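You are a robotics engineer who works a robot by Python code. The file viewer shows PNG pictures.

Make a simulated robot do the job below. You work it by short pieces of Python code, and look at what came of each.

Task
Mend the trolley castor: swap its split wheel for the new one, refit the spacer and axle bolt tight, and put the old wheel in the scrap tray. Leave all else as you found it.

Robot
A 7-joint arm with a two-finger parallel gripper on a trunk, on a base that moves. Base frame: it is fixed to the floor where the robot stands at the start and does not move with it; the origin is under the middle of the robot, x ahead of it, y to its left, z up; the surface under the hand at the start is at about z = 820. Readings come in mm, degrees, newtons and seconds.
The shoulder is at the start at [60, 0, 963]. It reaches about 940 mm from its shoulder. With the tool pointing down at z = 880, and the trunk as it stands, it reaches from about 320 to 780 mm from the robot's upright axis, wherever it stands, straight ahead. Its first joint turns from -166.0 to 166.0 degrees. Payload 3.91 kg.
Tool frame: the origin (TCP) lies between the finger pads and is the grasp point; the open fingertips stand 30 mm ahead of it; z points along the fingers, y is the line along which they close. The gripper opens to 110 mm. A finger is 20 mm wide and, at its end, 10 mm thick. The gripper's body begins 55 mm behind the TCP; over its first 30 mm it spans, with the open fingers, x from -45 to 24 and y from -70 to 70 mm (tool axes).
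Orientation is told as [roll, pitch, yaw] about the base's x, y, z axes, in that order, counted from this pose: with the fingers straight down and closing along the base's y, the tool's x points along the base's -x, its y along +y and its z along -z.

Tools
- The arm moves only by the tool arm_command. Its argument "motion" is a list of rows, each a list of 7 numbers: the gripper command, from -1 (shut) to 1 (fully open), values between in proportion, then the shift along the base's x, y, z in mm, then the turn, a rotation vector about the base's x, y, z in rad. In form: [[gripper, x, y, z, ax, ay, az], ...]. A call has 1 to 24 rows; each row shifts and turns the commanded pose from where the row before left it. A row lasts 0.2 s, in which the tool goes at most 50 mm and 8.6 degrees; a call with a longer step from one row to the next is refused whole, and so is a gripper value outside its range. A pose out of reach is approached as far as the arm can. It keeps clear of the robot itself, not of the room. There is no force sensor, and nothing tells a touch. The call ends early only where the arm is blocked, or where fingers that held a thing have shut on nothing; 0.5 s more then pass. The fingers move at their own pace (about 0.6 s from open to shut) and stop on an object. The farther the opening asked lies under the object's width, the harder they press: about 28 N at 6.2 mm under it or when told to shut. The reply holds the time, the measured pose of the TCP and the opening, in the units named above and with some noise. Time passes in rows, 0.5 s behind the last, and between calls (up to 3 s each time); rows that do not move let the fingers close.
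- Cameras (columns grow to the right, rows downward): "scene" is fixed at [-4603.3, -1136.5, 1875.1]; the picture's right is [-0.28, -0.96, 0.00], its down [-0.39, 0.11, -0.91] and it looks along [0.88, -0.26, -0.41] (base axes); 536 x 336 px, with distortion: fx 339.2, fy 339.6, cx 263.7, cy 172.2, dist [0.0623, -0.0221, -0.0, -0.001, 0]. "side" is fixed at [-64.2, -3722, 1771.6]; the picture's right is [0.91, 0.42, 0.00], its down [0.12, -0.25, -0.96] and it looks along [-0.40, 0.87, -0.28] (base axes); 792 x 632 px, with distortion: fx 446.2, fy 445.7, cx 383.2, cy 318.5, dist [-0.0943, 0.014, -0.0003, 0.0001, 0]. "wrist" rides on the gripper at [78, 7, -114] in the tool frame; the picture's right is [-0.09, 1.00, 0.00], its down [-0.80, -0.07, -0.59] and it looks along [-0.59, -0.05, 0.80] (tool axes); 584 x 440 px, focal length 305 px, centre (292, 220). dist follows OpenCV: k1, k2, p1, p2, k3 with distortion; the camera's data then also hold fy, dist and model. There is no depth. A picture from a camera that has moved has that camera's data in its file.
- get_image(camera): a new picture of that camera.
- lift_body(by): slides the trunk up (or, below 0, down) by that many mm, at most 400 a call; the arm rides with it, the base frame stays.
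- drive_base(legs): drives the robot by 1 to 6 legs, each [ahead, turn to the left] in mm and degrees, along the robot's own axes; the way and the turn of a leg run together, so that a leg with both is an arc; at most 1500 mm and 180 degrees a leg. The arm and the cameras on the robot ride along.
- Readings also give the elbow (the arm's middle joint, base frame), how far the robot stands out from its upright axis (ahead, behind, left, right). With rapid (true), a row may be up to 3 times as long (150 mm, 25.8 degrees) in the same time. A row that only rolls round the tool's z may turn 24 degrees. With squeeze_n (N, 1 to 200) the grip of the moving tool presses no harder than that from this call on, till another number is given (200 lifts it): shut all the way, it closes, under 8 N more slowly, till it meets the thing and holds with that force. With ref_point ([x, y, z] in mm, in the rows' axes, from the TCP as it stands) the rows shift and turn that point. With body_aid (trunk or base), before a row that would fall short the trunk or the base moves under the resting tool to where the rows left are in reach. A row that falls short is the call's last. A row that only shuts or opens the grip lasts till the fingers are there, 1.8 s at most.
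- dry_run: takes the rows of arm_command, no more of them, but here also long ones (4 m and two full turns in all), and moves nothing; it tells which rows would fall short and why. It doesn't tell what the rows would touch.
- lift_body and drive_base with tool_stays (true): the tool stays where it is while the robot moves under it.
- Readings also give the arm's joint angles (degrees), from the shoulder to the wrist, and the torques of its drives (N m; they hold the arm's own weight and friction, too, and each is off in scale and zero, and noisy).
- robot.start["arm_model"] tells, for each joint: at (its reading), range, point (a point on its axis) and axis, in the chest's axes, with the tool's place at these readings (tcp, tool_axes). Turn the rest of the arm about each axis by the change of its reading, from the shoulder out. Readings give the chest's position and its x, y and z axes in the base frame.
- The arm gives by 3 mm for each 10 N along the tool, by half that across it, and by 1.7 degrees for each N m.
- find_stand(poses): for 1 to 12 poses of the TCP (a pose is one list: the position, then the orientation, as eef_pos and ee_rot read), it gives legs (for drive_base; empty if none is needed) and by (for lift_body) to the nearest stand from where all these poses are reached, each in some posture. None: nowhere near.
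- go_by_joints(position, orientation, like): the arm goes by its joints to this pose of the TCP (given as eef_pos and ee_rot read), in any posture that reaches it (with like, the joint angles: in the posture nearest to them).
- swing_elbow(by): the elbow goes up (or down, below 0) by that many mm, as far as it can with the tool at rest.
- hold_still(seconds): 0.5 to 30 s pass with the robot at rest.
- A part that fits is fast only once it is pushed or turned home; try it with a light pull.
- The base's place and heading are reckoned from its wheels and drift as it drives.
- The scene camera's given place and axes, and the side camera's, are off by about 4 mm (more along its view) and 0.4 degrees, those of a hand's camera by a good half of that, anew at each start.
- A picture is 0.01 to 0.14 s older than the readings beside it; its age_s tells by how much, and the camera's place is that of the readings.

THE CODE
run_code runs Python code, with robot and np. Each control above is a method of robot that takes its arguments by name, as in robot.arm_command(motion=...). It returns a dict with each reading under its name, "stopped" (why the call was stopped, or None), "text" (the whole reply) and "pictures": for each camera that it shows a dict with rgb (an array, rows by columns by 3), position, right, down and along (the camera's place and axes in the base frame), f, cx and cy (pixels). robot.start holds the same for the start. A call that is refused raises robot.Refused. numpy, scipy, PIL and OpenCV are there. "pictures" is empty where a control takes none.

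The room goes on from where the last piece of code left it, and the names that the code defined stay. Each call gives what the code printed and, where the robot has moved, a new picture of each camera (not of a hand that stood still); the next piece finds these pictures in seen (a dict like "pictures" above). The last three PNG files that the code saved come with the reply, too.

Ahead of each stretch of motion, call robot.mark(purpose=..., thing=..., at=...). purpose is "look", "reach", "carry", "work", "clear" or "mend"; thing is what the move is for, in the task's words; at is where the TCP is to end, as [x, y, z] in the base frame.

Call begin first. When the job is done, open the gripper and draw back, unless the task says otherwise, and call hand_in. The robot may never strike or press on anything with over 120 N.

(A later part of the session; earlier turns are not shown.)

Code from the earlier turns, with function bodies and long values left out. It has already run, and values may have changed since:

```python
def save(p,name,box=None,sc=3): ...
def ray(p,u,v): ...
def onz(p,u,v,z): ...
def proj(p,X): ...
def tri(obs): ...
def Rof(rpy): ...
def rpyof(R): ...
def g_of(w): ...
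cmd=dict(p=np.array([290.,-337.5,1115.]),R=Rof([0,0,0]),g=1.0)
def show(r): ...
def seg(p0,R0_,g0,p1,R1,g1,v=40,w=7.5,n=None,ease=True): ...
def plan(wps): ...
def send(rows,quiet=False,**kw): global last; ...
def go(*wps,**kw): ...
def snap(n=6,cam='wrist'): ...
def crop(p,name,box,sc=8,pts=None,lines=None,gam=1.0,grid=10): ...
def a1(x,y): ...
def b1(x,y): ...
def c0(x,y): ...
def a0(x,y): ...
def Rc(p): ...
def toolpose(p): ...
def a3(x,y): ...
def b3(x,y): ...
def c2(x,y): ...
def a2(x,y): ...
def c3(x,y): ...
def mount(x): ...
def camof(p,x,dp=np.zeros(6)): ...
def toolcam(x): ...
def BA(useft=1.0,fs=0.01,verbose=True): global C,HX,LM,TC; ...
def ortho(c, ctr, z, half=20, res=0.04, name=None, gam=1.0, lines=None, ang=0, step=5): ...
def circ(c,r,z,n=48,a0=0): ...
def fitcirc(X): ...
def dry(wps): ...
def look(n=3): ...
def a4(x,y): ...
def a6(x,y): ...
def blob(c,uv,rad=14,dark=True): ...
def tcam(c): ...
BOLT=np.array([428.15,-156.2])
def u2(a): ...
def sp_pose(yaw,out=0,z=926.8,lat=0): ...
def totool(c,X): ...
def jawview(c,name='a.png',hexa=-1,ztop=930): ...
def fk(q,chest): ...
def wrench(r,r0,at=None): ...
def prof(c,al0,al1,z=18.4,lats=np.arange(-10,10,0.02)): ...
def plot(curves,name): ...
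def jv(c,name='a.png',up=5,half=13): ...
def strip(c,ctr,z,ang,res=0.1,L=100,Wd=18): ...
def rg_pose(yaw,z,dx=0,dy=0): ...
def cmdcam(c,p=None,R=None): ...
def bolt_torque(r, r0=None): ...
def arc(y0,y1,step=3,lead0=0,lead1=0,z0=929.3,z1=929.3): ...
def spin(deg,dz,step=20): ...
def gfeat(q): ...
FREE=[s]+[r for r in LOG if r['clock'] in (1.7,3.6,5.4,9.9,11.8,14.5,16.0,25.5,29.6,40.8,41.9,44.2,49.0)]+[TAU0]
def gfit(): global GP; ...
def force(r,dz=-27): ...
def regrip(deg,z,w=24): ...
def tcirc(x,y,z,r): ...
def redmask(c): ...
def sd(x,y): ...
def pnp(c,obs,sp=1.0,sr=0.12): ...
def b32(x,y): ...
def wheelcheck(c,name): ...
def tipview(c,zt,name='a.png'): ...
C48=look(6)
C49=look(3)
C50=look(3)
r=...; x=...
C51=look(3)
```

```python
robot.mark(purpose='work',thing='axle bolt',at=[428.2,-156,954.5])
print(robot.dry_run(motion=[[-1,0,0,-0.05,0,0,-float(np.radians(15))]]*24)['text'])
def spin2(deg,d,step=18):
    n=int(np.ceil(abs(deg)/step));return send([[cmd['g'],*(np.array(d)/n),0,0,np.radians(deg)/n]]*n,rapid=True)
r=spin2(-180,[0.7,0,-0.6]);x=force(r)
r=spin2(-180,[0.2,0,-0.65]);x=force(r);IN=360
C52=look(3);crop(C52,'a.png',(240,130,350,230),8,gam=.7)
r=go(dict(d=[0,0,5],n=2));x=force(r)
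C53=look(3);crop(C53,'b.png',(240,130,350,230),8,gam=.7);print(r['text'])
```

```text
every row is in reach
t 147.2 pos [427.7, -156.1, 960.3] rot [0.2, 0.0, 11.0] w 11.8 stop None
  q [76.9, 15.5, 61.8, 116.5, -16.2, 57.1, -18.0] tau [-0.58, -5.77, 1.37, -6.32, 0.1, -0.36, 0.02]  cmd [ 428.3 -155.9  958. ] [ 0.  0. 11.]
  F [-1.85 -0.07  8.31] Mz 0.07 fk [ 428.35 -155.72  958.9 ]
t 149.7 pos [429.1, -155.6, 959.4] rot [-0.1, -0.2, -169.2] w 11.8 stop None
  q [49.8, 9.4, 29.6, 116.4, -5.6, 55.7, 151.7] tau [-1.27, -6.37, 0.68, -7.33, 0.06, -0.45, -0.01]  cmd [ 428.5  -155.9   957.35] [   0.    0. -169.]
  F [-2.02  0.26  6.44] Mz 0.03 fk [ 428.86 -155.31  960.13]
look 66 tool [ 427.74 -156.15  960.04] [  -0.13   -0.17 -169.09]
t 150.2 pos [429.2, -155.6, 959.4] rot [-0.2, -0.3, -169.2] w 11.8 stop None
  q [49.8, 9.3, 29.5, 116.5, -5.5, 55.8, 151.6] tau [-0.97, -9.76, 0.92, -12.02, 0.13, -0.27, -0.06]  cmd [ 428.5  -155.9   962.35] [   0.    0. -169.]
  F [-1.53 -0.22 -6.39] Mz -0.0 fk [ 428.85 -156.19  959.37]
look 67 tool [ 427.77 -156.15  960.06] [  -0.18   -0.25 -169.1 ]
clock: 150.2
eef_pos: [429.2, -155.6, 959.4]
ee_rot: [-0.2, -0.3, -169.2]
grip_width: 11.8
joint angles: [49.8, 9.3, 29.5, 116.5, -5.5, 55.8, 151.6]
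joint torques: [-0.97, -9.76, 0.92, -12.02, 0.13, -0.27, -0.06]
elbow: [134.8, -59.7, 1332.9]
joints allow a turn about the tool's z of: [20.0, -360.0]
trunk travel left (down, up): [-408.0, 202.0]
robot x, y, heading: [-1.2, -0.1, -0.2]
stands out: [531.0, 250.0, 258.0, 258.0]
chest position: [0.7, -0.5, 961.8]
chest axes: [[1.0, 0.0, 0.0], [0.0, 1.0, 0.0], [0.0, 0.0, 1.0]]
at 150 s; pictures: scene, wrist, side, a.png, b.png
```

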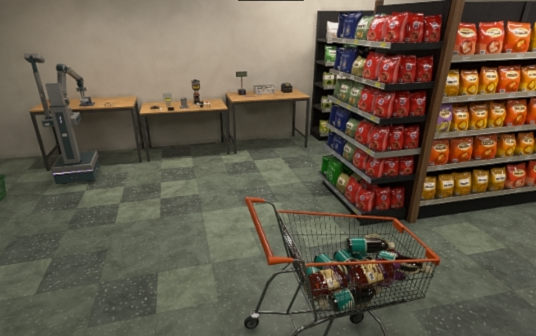

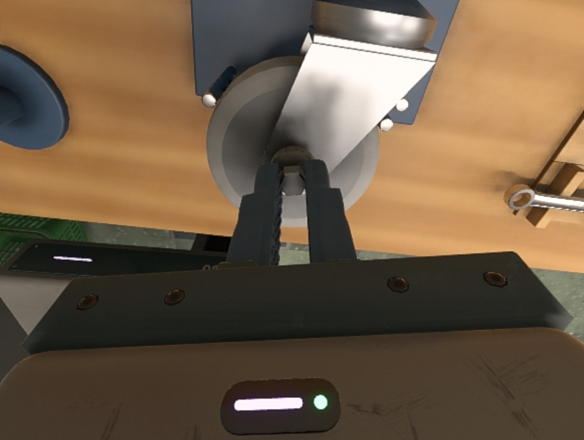

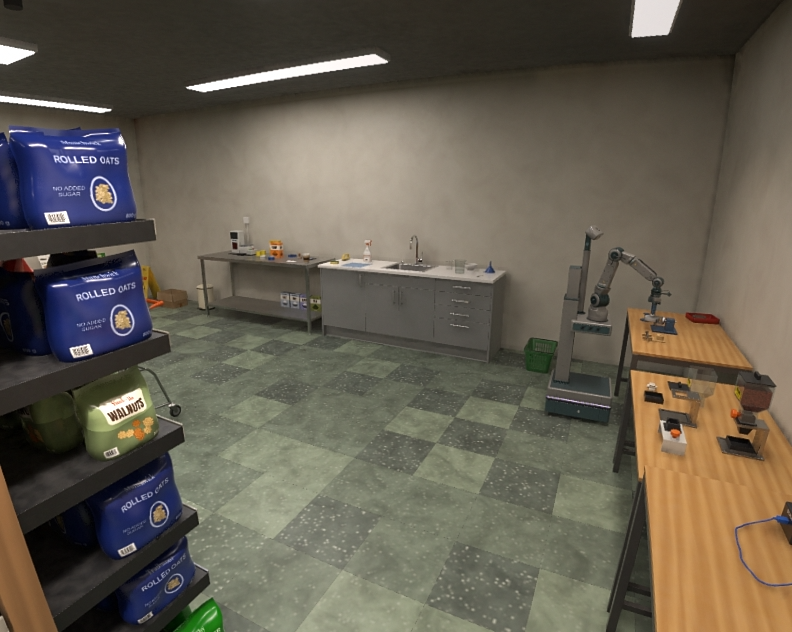

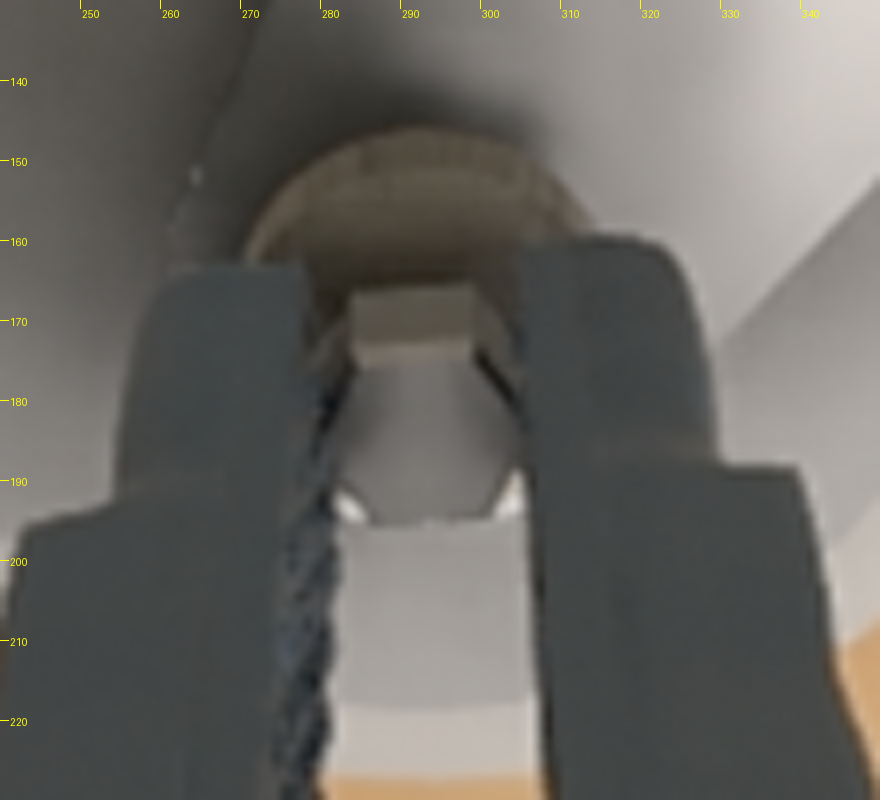

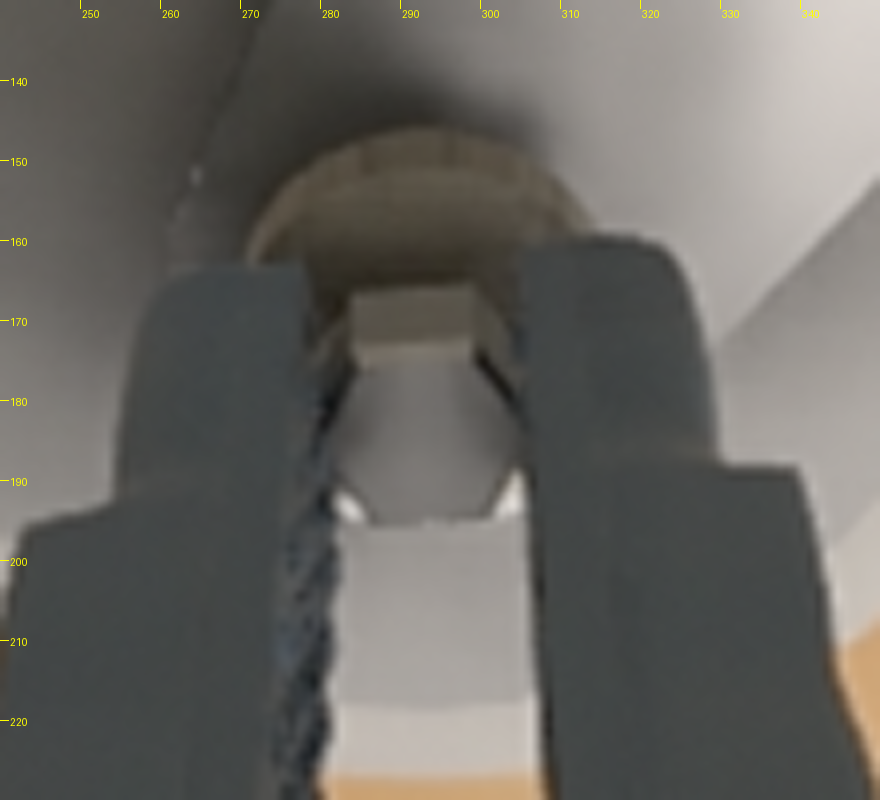

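```python
z=959.0;stop=False
for k in range(3):
    r=regrip(360,z)
    for h in range(2):
        r=spin2(-180,[0,0,-0.62],20);x=force(r);IN+=180
        if abs(x[3])>0.2 or r['grip_width']>12.6 or r['stopped']: stop=True;break
    c=look(3);crop(c,'abc'[k]+'.png',(240,130,350,230),8,gam=.7)
    if stop: break
    z-=1.25
print(IN,stop)
```

```text
grav rms [0.32 0.38 0.18 0.33 0.06 0.06 0.03]
t 155.1 pos [428.6, -155.7, 957.9] rot [0.1, 0.1, -169.1] w 12.0 stop None
  q [88.3, 50.4, 97.5, 116.8, -51.3, 78.5, -163.6] tau [0.22, -9.14, 4.93, -6.88, -0.3, 0.12, -0.01]  cmd [ 428.5 -155.9  959. ] [   0.    0. -169.]
t 157.4 pos [428.1, -156.1, 957.9] rot [-0.1, 0.0, 10.4] w 12.0 stop None
  q [75.5, 14.8, 59.9, 117.1, -15.4, 56.3, -18.1] tau [-1.15, -7.07, 1.73, -9.74, -0.06, -0.52, -0.01]  cmd [ 428.5  -155.9   958.38] [ 0.  0. 11.]
  F [-2.53  0.67  0.06] Mz 0.03 fk [ 427.22 -156.19  957.88]
t 159.6 pos [428.9, -155.4, 957.6] rot [-0.1, 0.1, -169.4] w 12.0 stop None
  q [49.7, 9.5, 29.4, 116.9, -5.5, 54.9, 151.8] tau [-0.35, -7.84, 0.7, -8.95, 0.08, 0.1, -0.07]  cmd [ 428.5  -155.9   957.76] [   0.    0. -169.]
  F [ 0.16 -0.43  0.34] Mz -0.01 fk [ 428.53 -156.36  957.72]
look 68 tool [ 428.35 -155.45  957.98] [  -0.07    0.09 -169.23]
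grav rms [0.32 0.38 0.17 0.33 0.06 0.06 0.03]
t 164.2 pos [428.6, -155.5, 957.4] rot [0.0, 0.1, -169.0] w 11.9 stop None
  q [88.4, 50.2, 97.2, 116.9, -51.0, 78.2, -164.1] tau [0.01, -9.34, 5.02, -6.8, -0.24, 0.08, -0.01]  cmd [ 428.5  -155.9   957.75] [   0.    0. -169.]
t 166.5 pos [427.2, -155.5, 956.5] rot [0.0, 0.0, 10.4] w 11.9 stop None
  q [75.2, 15.0, 59.7, 117.1, -15.7, 56.3, -18.0] tau [-0.66, -7.18, 1.91, -9.78, 0.12, -0.58, -0.01]  cmd [ 428.5  -155.9   957.13] [ 0.  0. 11.]
  F [-2.86  0.01 -0.1 ] Mz 0.05 fk [ 428.68 -156.17  956.44]
t 168.7 pos [429.0, -155.9, 954.9] rot [-0.1, 0.2, -169.2] w 11.9 stop None
  q [49.3, 9.6, 29.0, 117.1, -5.5, 54.6, 151.8] tau [-0.7, -7.57, 0.79, -7.77, -0.07, 0.03, 0.01]  cmd [ 428.5  -155.9   956.51] [   0.    0. -169.]
  F [0.11 0.31 2.8 ] Mz 0.04 fk [ 429.46 -155.9   955.72]
look 69 tool [ 429.31 -156.48  955.91] [  -0.03    0.07 -169.29]
grav rms [0.32 0.37 0.17 0.32 0.06 0.06 0.03]
t 173.3 pos [429.4, -155.7, 954.5] rot [0.2, 0.0, -169.2] w 11.8 stop None
  q [88.4, 49.1, 96.4, 117.1, -50.6, 77.0, -164.4] tau [0.3, -9.14, 4.82, -7.04, -0.32, 0.12, 0.03]  cmd [ 428.5 -155.9  956.5] [   0.    0. -169.]
t 175.6 pos [427.2, -156.0, 954.2] rot [0.0, -0.1, 10.3] w 11.8 stop None
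  q [73.9, 14.5, 57.8, 117.4, -14.9, 55.6, -18.8] tau [-0.92, -7.23, 1.58, -9.68, -0.02, -0.56, 0.01]  cmd [ 428.5  -155.9   955.88] [ 0.  0. 11.]
  F [-2.68  0.68  0.25] Mz 0.05 fk [ 428.12 -156.81  954.79]
t 177.8 pos [429.1, -154.8, 954.5] rot [0.0, 0.1, -169.3] w 11.8 stop None
  q [47.6, 9.5, 27.1, 117.2, -5.2, 54.2, 151.5] tau [0.02, -7.74, 0.57, -7.65, 0.02, -0.09, 0.03]  cmd [ 428.5  -155.9   955.26] [   0.    0. -169.]
  F [-0.4   0.3   3.14] Mz 0.08 fk [ 429.99 -156.29  955.07]
look 70 tool [ 429.12 -155.39  953.75] [  -0.      0.18 -169.51]
1440 False
at 178 s; pictures: scene, wrist, side, a.png, b.png, c.png
```

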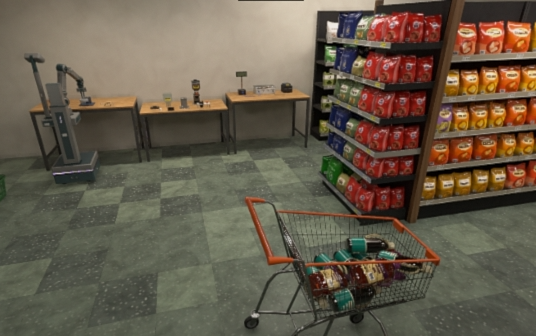

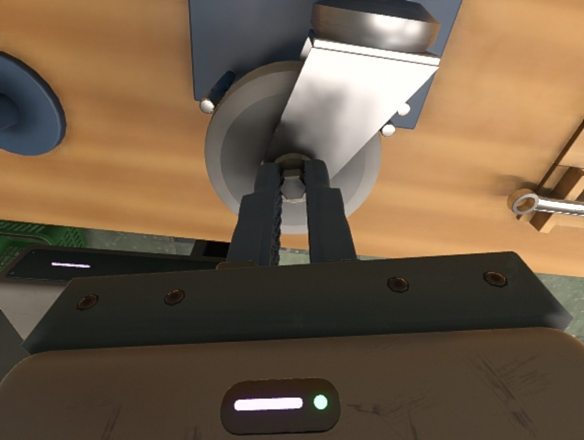

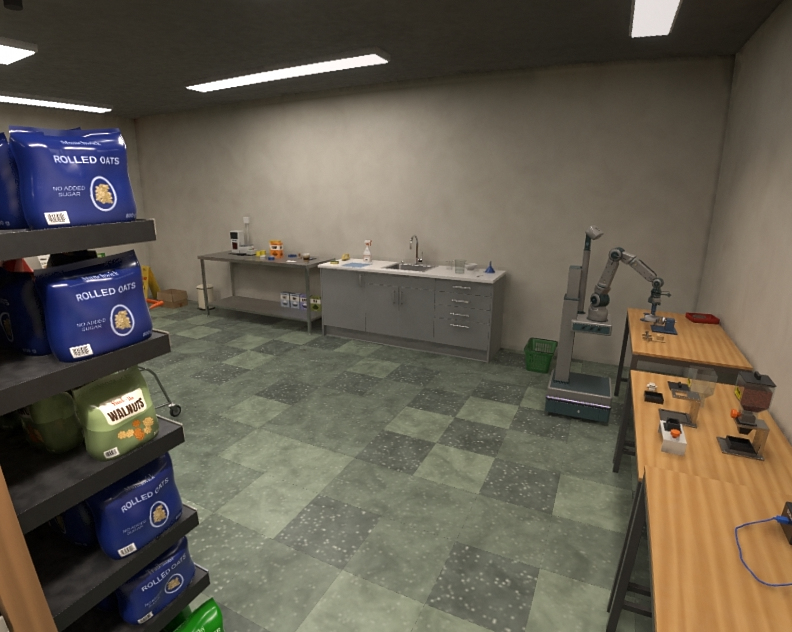

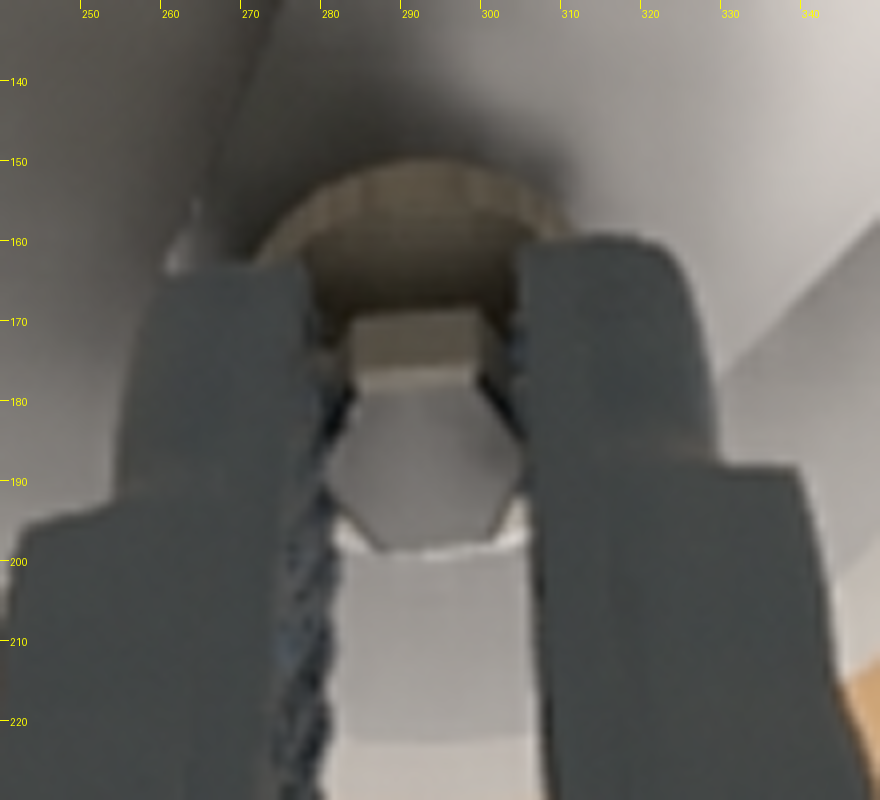

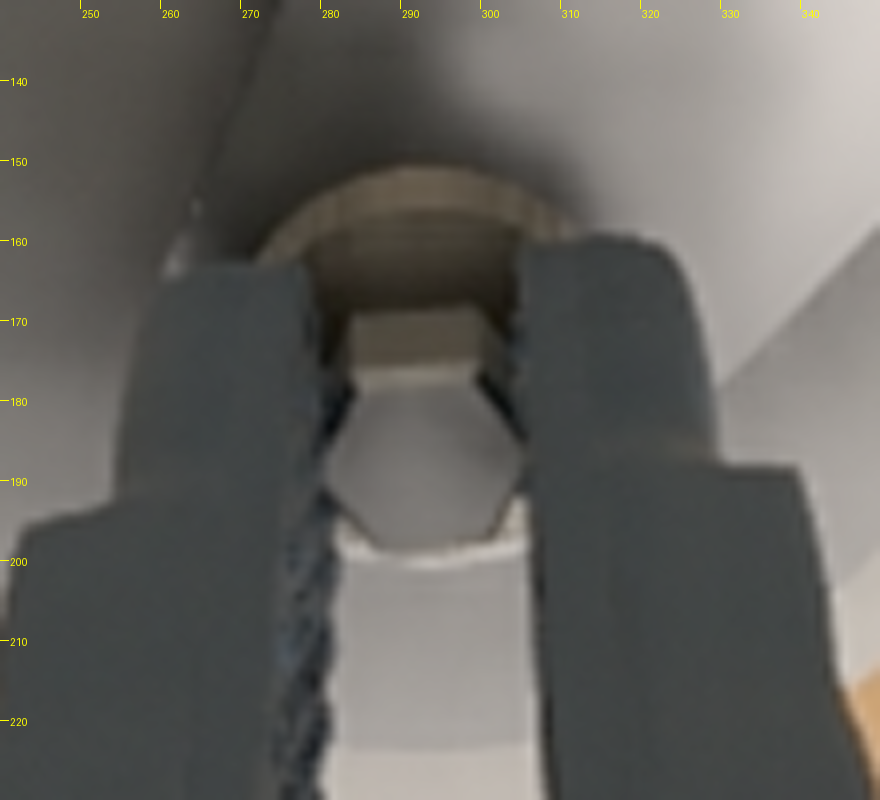

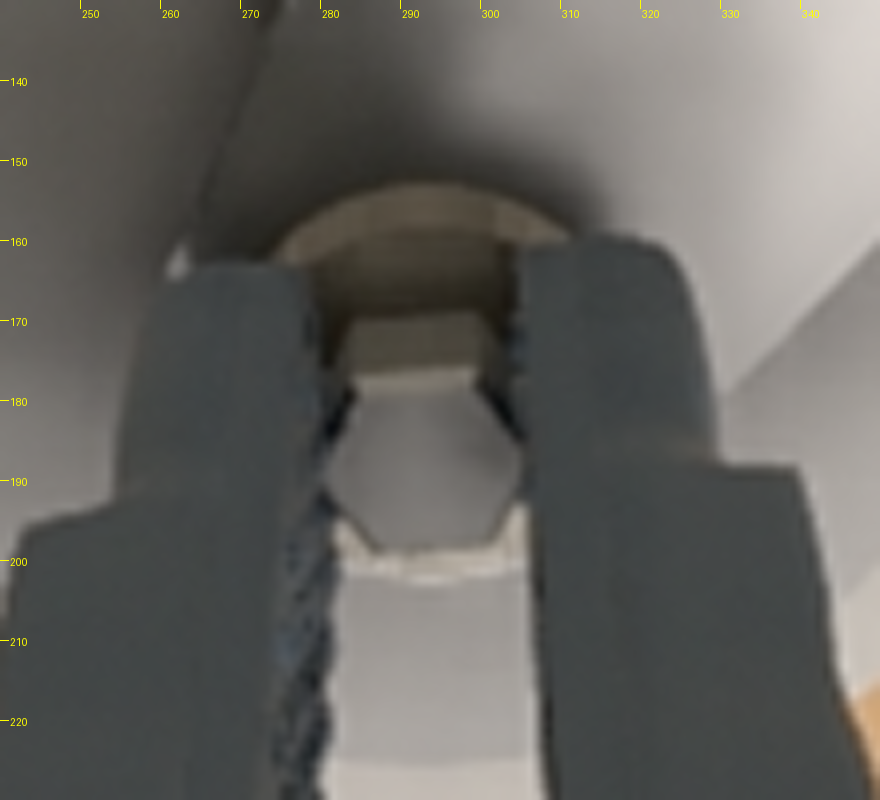

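```python
r=regrip(360,956.2)
for deg in [120,60,45,45,45,45]:
    r=spin2(-deg,[0,0,-1.25*deg/360],15);x=force(r);IN+=deg
    if abs(x[3])>0.17 or r['grip_width']>12.5 or r['stopped']: break
print(IN)
C54=look(4);crop(C54,'a.png',(240,130,350,230),8,gam=.7)
```

```text
grav rms [0.33 0.37 0.18 0.32 0.06 0.06 0.03]
t 182.5 pos [428.9, -154.3, 955.1] rot [0.0, 0.1, -169.2] w 11.6 stop None
  q [88.6, 48.7, 96.2, 117.2, -50.3, 76.6, -164.7] tau [0.22, -9.03, 4.85, -7.16, -0.26, 0.1, -0.06]  cmd [ 428.5 -155.9  956.2] [   0.    0. -169.]
t 184.5 pos [428.2, -155.9, 953.7] rot [-0.1, 0.0, 70.4] w 11.6 stop None
  q [84.0, 21.6, 72.9, 117.2, -24.4, 58.6, -69.5] tau [-2.05, -6.91, 3.05, -8.92, 0.4, -0.5, -0.02]  cmd [ 428.5  -155.9   955.78] [ 0.  0. 71.]
  F [-2.47 -2.01  0.62] Mz 0.03 fk [ 428.84 -156.65  954.75]
t 185.7 pos [427.9, -155.4, 953.6] rot [0.1, 0.2, 10.6] w 11.6 stop None
  q [73.6, 14.6, 57.6, 117.2, -14.9, 55.9, -19.1] tau [-1.16, -6.59, 1.69, -9.26, 0.09, -0.45, -0.07]  cmd [ 428.5  -155.9   955.57] [ 0.  0. 11.]
  F [-2.35 -0.14  1.57] Mz -0.02 fk [ 428.51 -156.36  954.42]
t 186.7 pos [428.9, -155.4, 954.8] rot [0.0, 0.2, -34.6] w 11.6 stop None
  q [64.9, 12.0, 46.9, 117.2, -10.6, 55.1, 22.1] tau [-0.86, -7.25, 1.06, -9.27, -0.1, -0.54, 0.01]  cmd [ 428.5  -155.9   955.42] [  0.   0. -34.]
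  F [-2.42  1.2   1.78] Mz 0.05 fk [ 428.72 -156.06  954.5 ]
t 187.6 pos [429.2, -155.2, 954.8] rot [0.0, 0.1, -79.5] w 11.6 stop None
  q [58.6, 11.0, 39.7, 117.2, -8.5, 54.7, 64.9] tau [-1.04, -6.95, 0.94, -8.19, 0.0, -0.61, -0.01]  cmd [ 428.5  -155.9   955.26] [  0.   0. -79.]
  F [-2.71  0.77  4.65] Mz 0.03 fk [ 429.27 -155.55  954.24]
t 188.7 pos [428.9, -154.7, 954.5] rot [0.2, 0.1, -124.7] w 11.6 stop None
  q [54.9, 10.2, 35.3, 117.2, -7.1, 54.6, 108.7] tau [-0.96, -7.28, 0.73, -7.13, 0.09, -0.22, 0.01]  cmd [ 428.5  -155.9   955.11] [   0.    0. -124.]
  F [-1.08 -0.04  4.83] Mz 0.05 fk [ 429.14 -156.02  954.92]
t 189.6 pos [428.8, -154.9, 954.5] rot [0.2, 0.1, -168.7] w 11.7 stop None
  q [48.1, 9.5, 27.7, 117.2, -5.5, 54.3, 151.4] tau [-0.44, -7.33, 0.67, -7.19, 0.28, -0.28, 0.26]  cmd [ 428.5  -155.9   954.95] [   0.    0. -169.]
  F [-1.39 -0.18  4.98] Mz 0.3 fk [ 429.44 -156.51  954.86]
1800
look 71 tool [ 428.25 -155.5   954.07] [   0.2     0.08 -169.01]
at 190 s; pictures: scene, wrist, side, a.png
```

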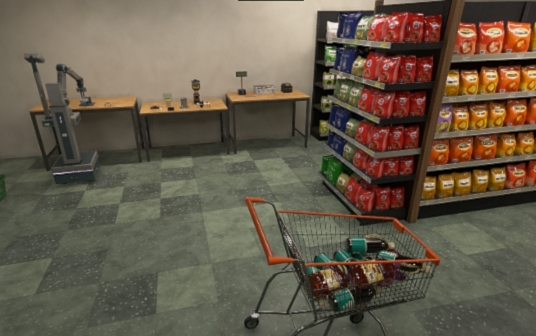

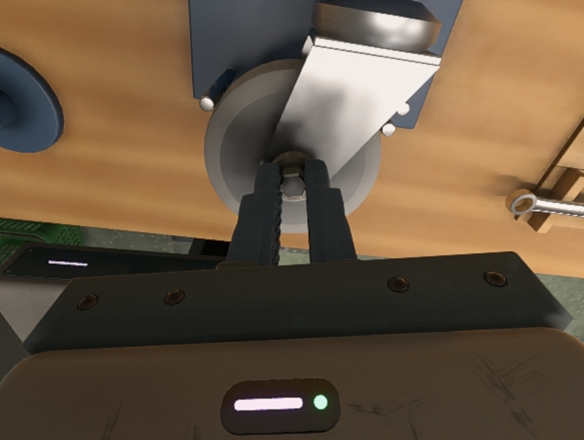

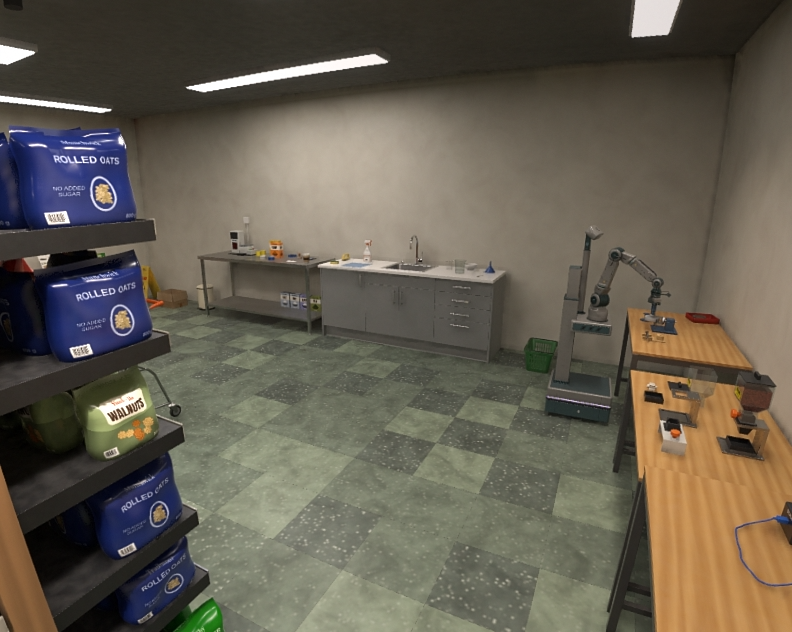

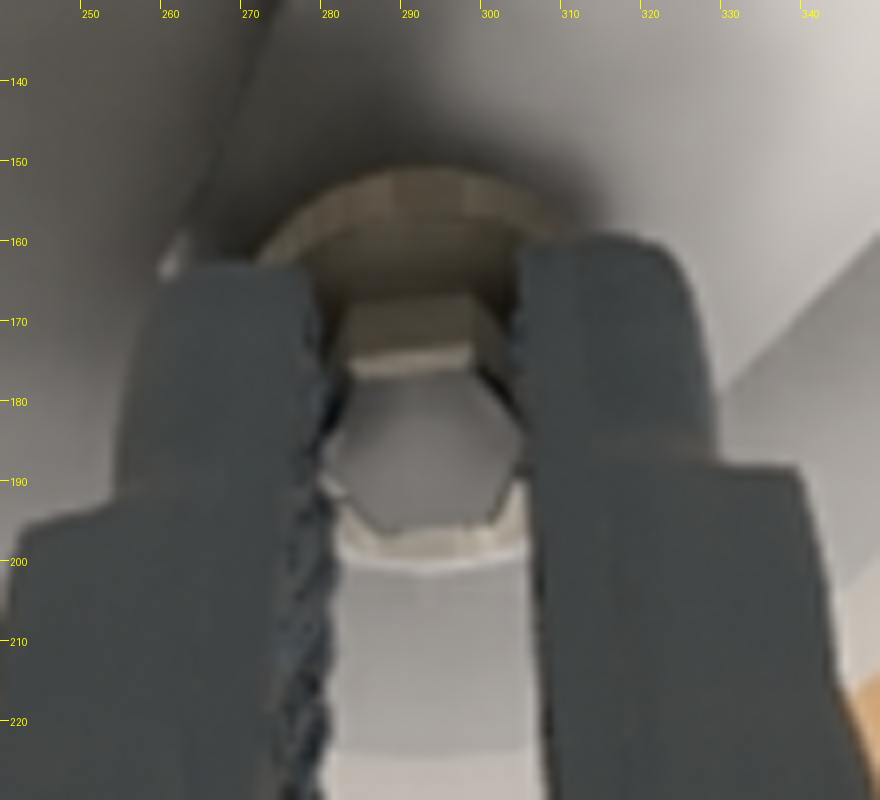

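```python
robot.mark(purpose='clear',thing='axle bolt',at=[428.5,-156,975])
r=go(dict(w=28,n=1),dict(d=[0,0,20],w=32,n=1),quiet=True)
C55=look(4);ortho(C55,BOLT,930.3,20,0.05,'a.png',lines=[circ(BOLT,7.5,930.3,6,43)])
robot.mark(purpose='reach',thing='spanner',at=[380,-423.5,864])
r=go(dict(p=[415,-235,980],R=[0,0,-146],n=3),dict(p=[383,-405,930],R=[0,0,-100],n=6),dict(p=[380.2,-423.5,890],R=[0,0,-92.4],n=2));FREE.append(r);gfit()
C56=look(4);c=cmdcam(C56);strip(c,[380.2,-423.5],845,87.6).save('b.png')
```

```text
look 72 tool [ 428.4  -155.49  972.45] [   0.05   -0.11 -169.22]
t 193.6 pos [379.0, -424.3, 887.3] rot [0.1, 0.0, -92.6] w 32.5 stop None
  q [73.9, 33.6, 29.1, 95.7, -19.0, 55.5, 54.5] tau [-0.66, -13.67, 2.37, -8.02, 0.1, 0.04, -0.08]  cmd [ 380.2 -423.5  890. ] [  0.    0.  -92.4]
grav rms [0.33 0.36 0.18 0.33 0.06 0.06 0.03]
look 73 tool [ 380.62 -423.97  888.18] [  0.12  -0.07 -92.53]
at 194 s; pictures: scene, wrist, side, a.png, b.png
```

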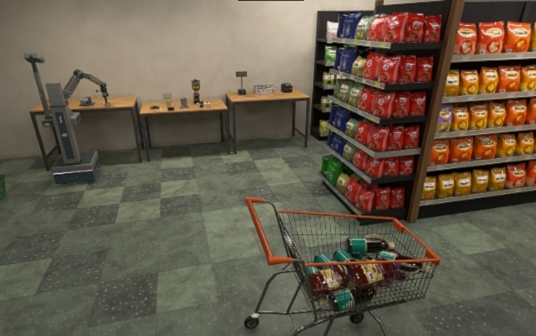

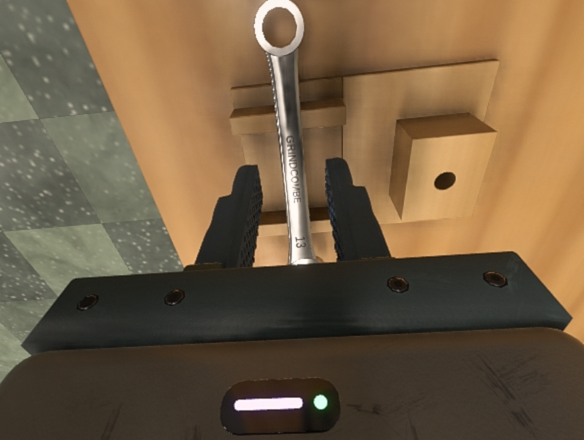

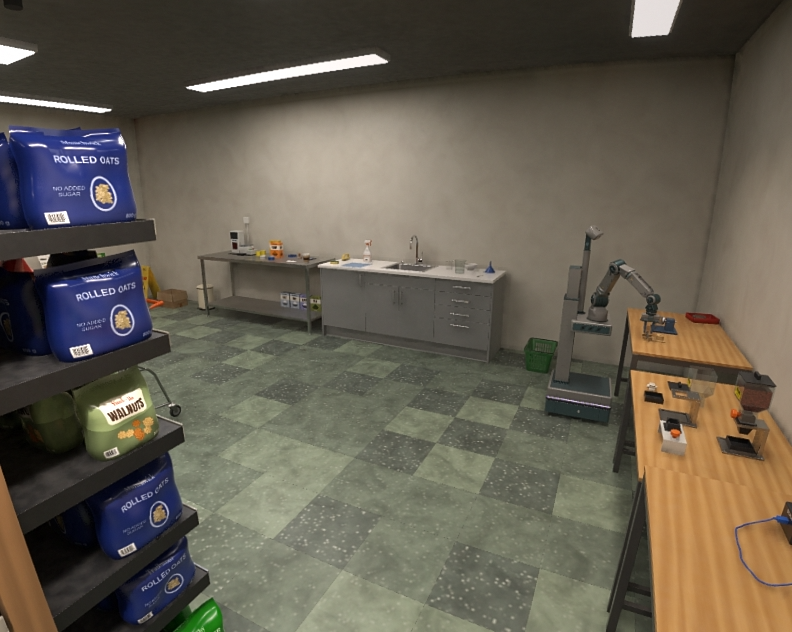

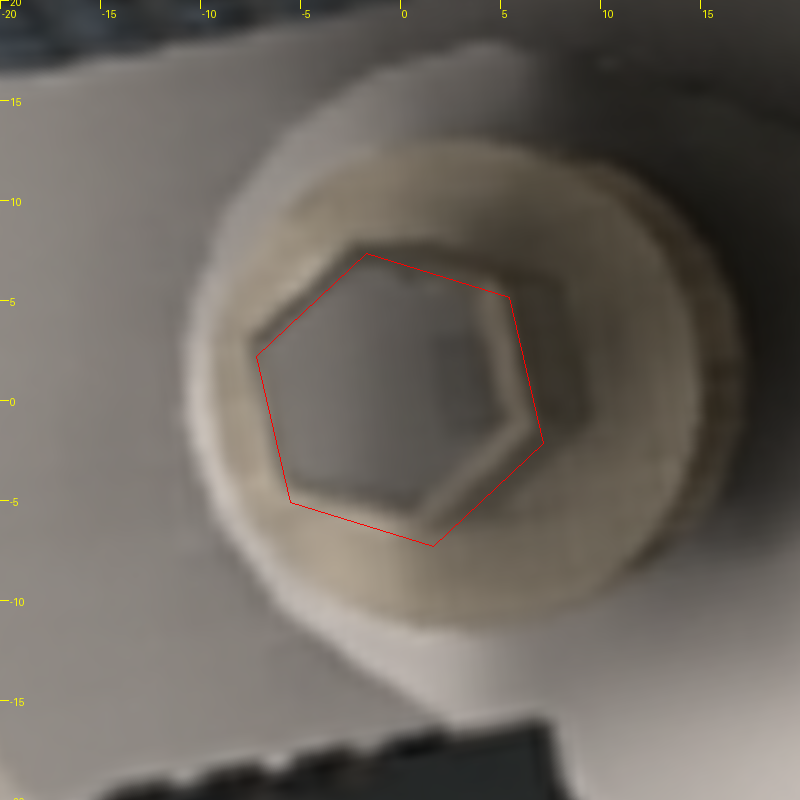

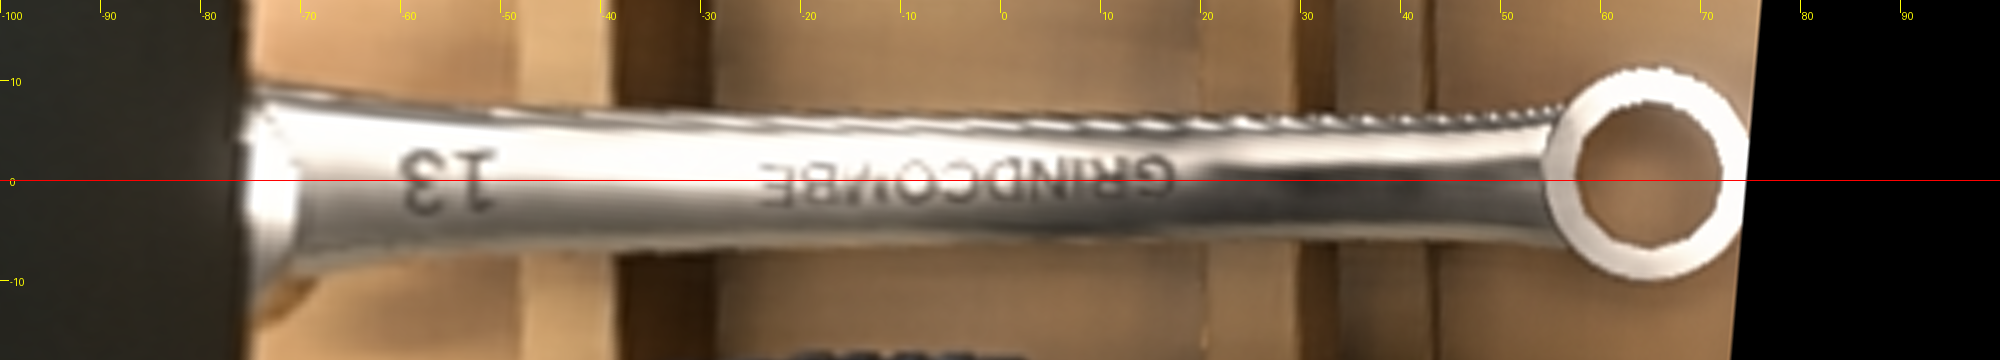

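```python
cmd['p'][2]-=1.8
r=go(dict(p=[380.0,-423.5,864],w=26,n=2),dict(w=0,n=1));force(r)
SP2=cmd['p'].copy()
C57=look(4)
def rv(c,name='a.png',lines=None,z=-17.5): ortho(tcam(c),np.array([64,0.]),z,16,0.035,name,ang=-90,step=2,lines=lines)
rv(C57,'a.png',[circ([65,0],7.3,-17.5),circ([65,0],10.3,-17.5)])
RING2=np.array([65,0,21.3])
def r2(yaw,z,dx=0,dy=0): return np.r_[BOLT+[dx,dy],z]-Rof([0,0,yaw])@RING2
robot.mark(purpose='carry',thing='spanner',at=[float(v) for v in r2(-107,927.5)])
r=go(dict(d=[0,0,15],n=1),dict(d=[1,3,40],n=1),dict(p=[386,-385,968],R=[0,0,-96],n=2),dict(p=r2(-107,950)+[-3,-18,0],R=[0,0,-106],n=4),dict(p=r2(-107,937),R=[0,0,-107],n=2));force(r)
TAU0=r
C58=look(4);rv(C58,'b.png')
```

```text
t 194.8 pos [381.0, -423.1, 863.7] rot [0.1, 0.0, -92.7] w 12.6 stop None
  q [74.0, 35.7, 29.3, 96.9, -20.9, 52.8, 56.1] tau [-0.57, -13.47, 2.29, -7.71, 0.06, 0.06, -0.05]  cmd [ 380.  -423.5  864. ] [  0.    0.  -92.4]
  F [-0.11 -0.26  0.88] Mz -0.01 fk [ 379.69 -423.43  864.36]
look 74 tool [ 379.22 -422.78  864.04] [  0.09  -0.03 -92.63]
t 197.3 pos [408.9, -217.4, 957.6] rot [0.0, 0.2, -107.2] w 12.6 stop None
  q [62.4, 11.8, 34.2, 114.8, -7.8, 55.6, 82.8] tau [0.02, -8.67, 1.13, -9.29, 0.1, 0.14, -0.07]  cmd [ 409.15 -218.36  958.3 ] [   0.    0. -107.]
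  F [ 0.26 -0.42 -1.27] Mz -0.01 fk [ 410.97 -216.62  958.09]
look 75 tool [ 409.82 -218.45  958.26] [   0.11    0.17 -107.21]
at 197 s; pictures: scene, wrist, side, a.png, b.png
```

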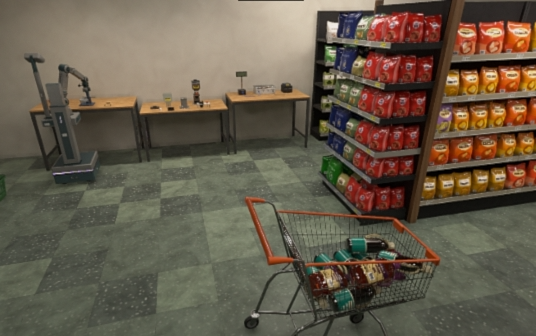

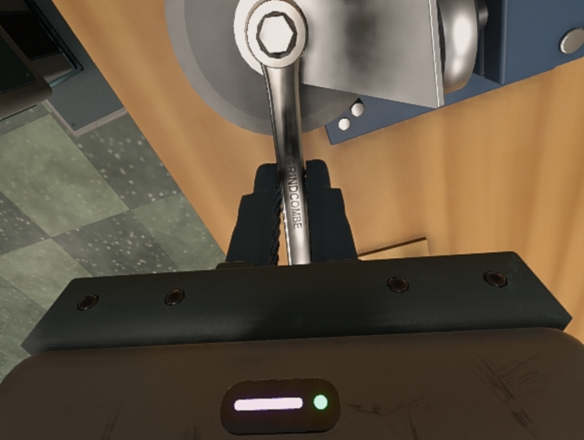

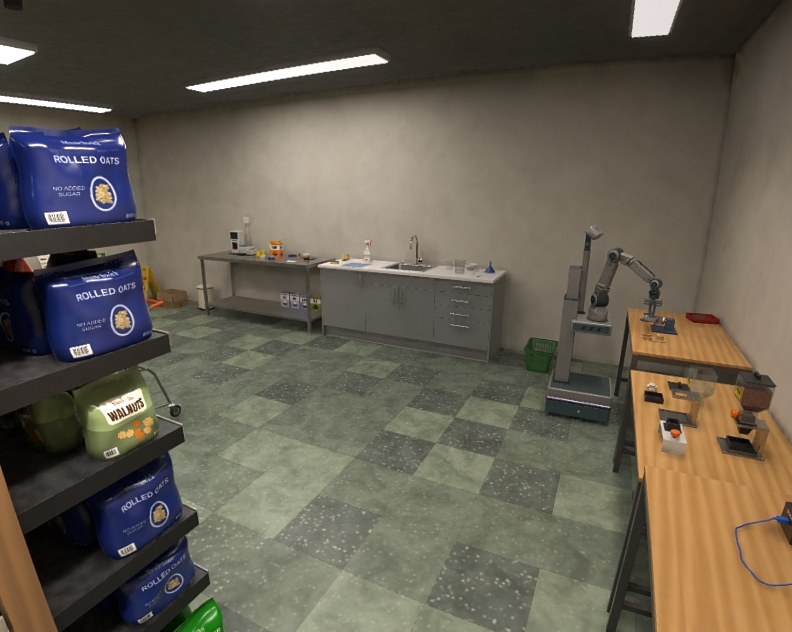

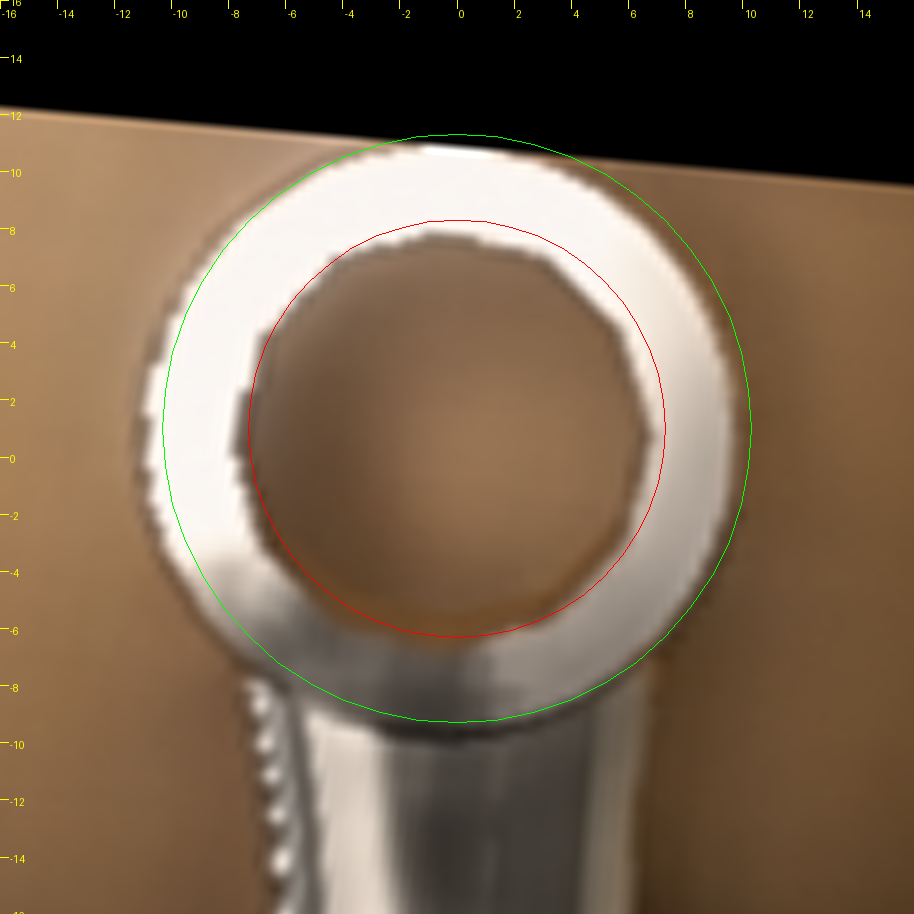

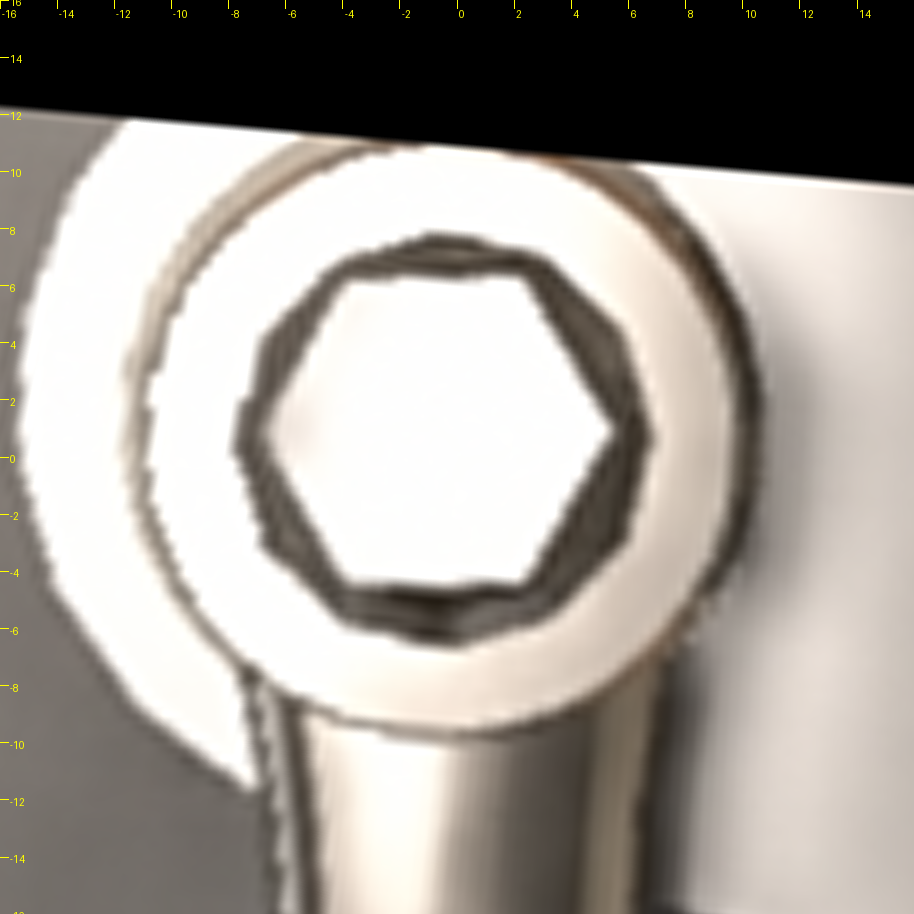

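```python
d=cmd['R']@np.array([-0.45,-0.8,0]);dx,dy=d[:2]
r=go(dict(p=r2(-107,935.5,dx,dy),n=1),dict(p=r2(-107,932,dx,dy),n=2));x=bolt_torque(r)
C59=look(4);rv(C59,'b.png')
```

```text
t 198.2 pos [408.5, -217.9, 952.0] rot [0.0, 0.2, -107.2] w 12.6 stop None
  q [64.9, 12.5, 37.0, 115.3, -8.9, 54.9, 83.8] tau [-0.69, -8.26, 0.96, -8.46, -0.02, 0.03, -0.11]  cmd [ 408.25 -218.56  953.3 ] [   0.    0. -107.]
F [-0.54 -0.29  3.26] Mz on tool -0.08
look 76 tool [ 408.77 -218.8   953.57] [   0.05    0.17 -107.24]
at 198 s; pictures: scene, wrist, side, b.png
```

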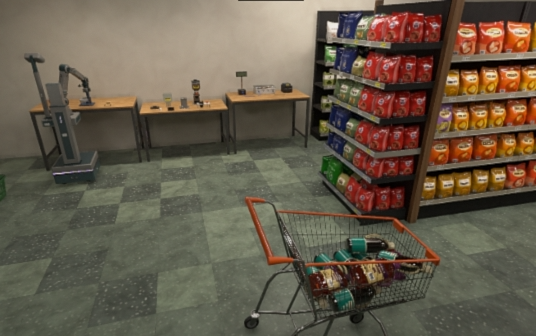

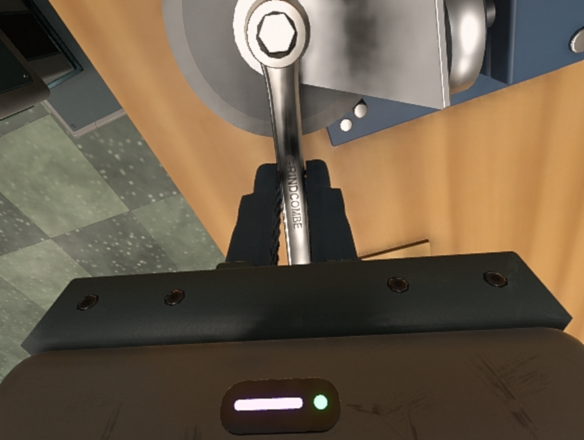

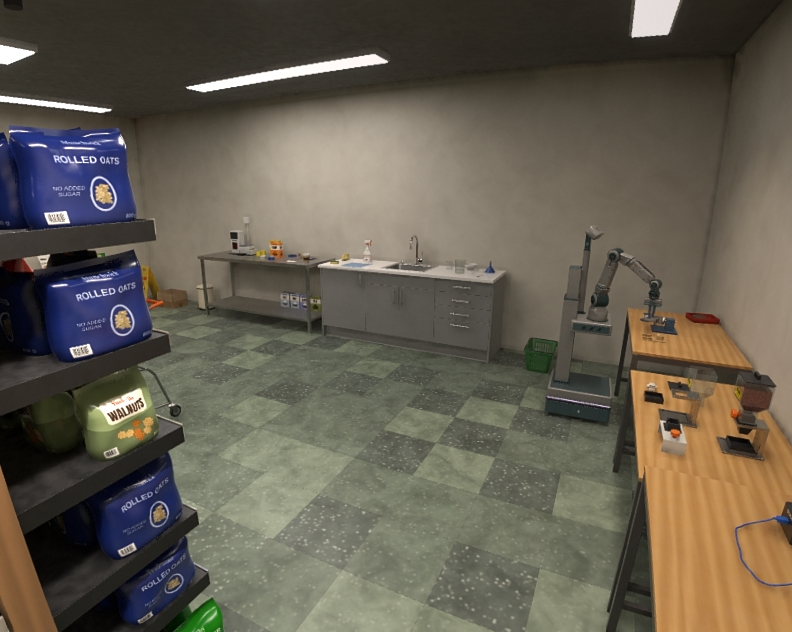

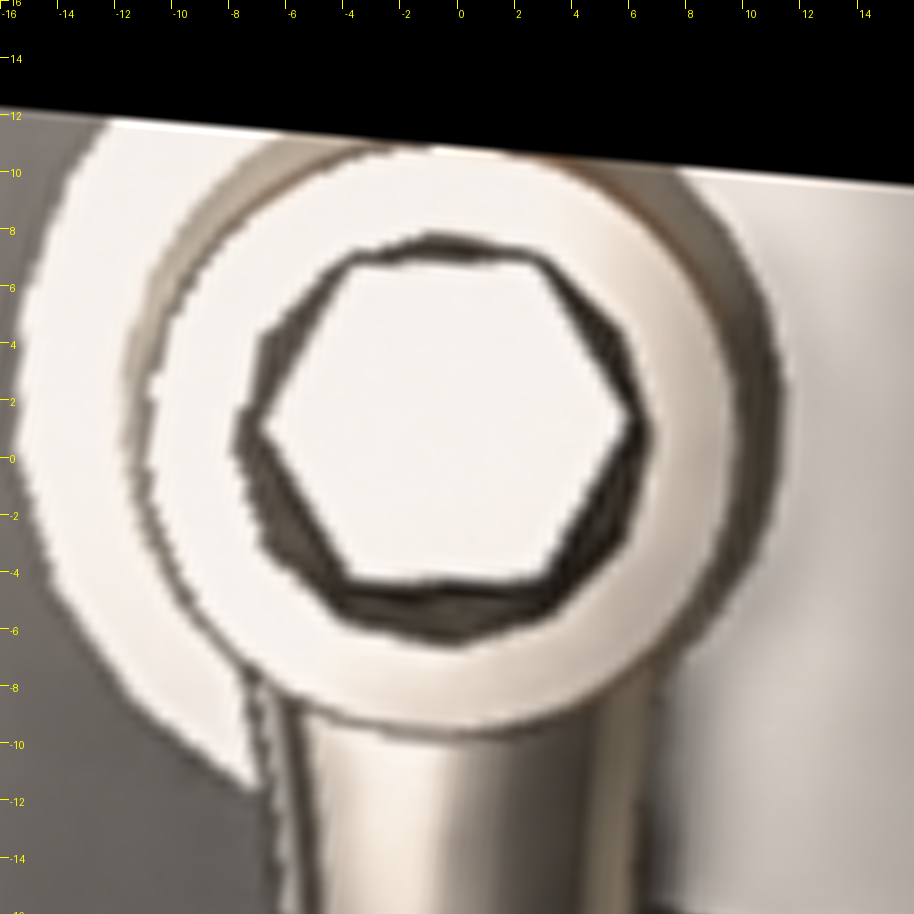

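```python
r=go(dict(p=r2(-107,927.6,dx,dy),n=3));x=bolt_torque(r);force(r)
C60=look(4);rv(C60,'a.png')
```

```text
t 199.0 pos [408.8, -219.1, 947.7] rot [0.1, 0.3, -107.3] w 12.6 stop None
  q [64.8, 12.7, 36.8, 115.8, -9.0, 54.1, 84.0] tau [0.07, -8.61, 0.97, -7.66, -0.16, 0.3, -0.09]  cmd [ 408.25 -218.56  948.9 ] [   0.    0. -107.]
F [0.9  0.04 3.15] Mz on tool 0.03
  F [1.41 0.28 0.85] Mz -0.05 fk [ 409.79 -217.22  949.64]
look 77 tool [ 408.83 -219.16  949.5 ] [   0.24    0.2  -107.43]
at 199 s; pictures: scene, wrist, side, a.png
```

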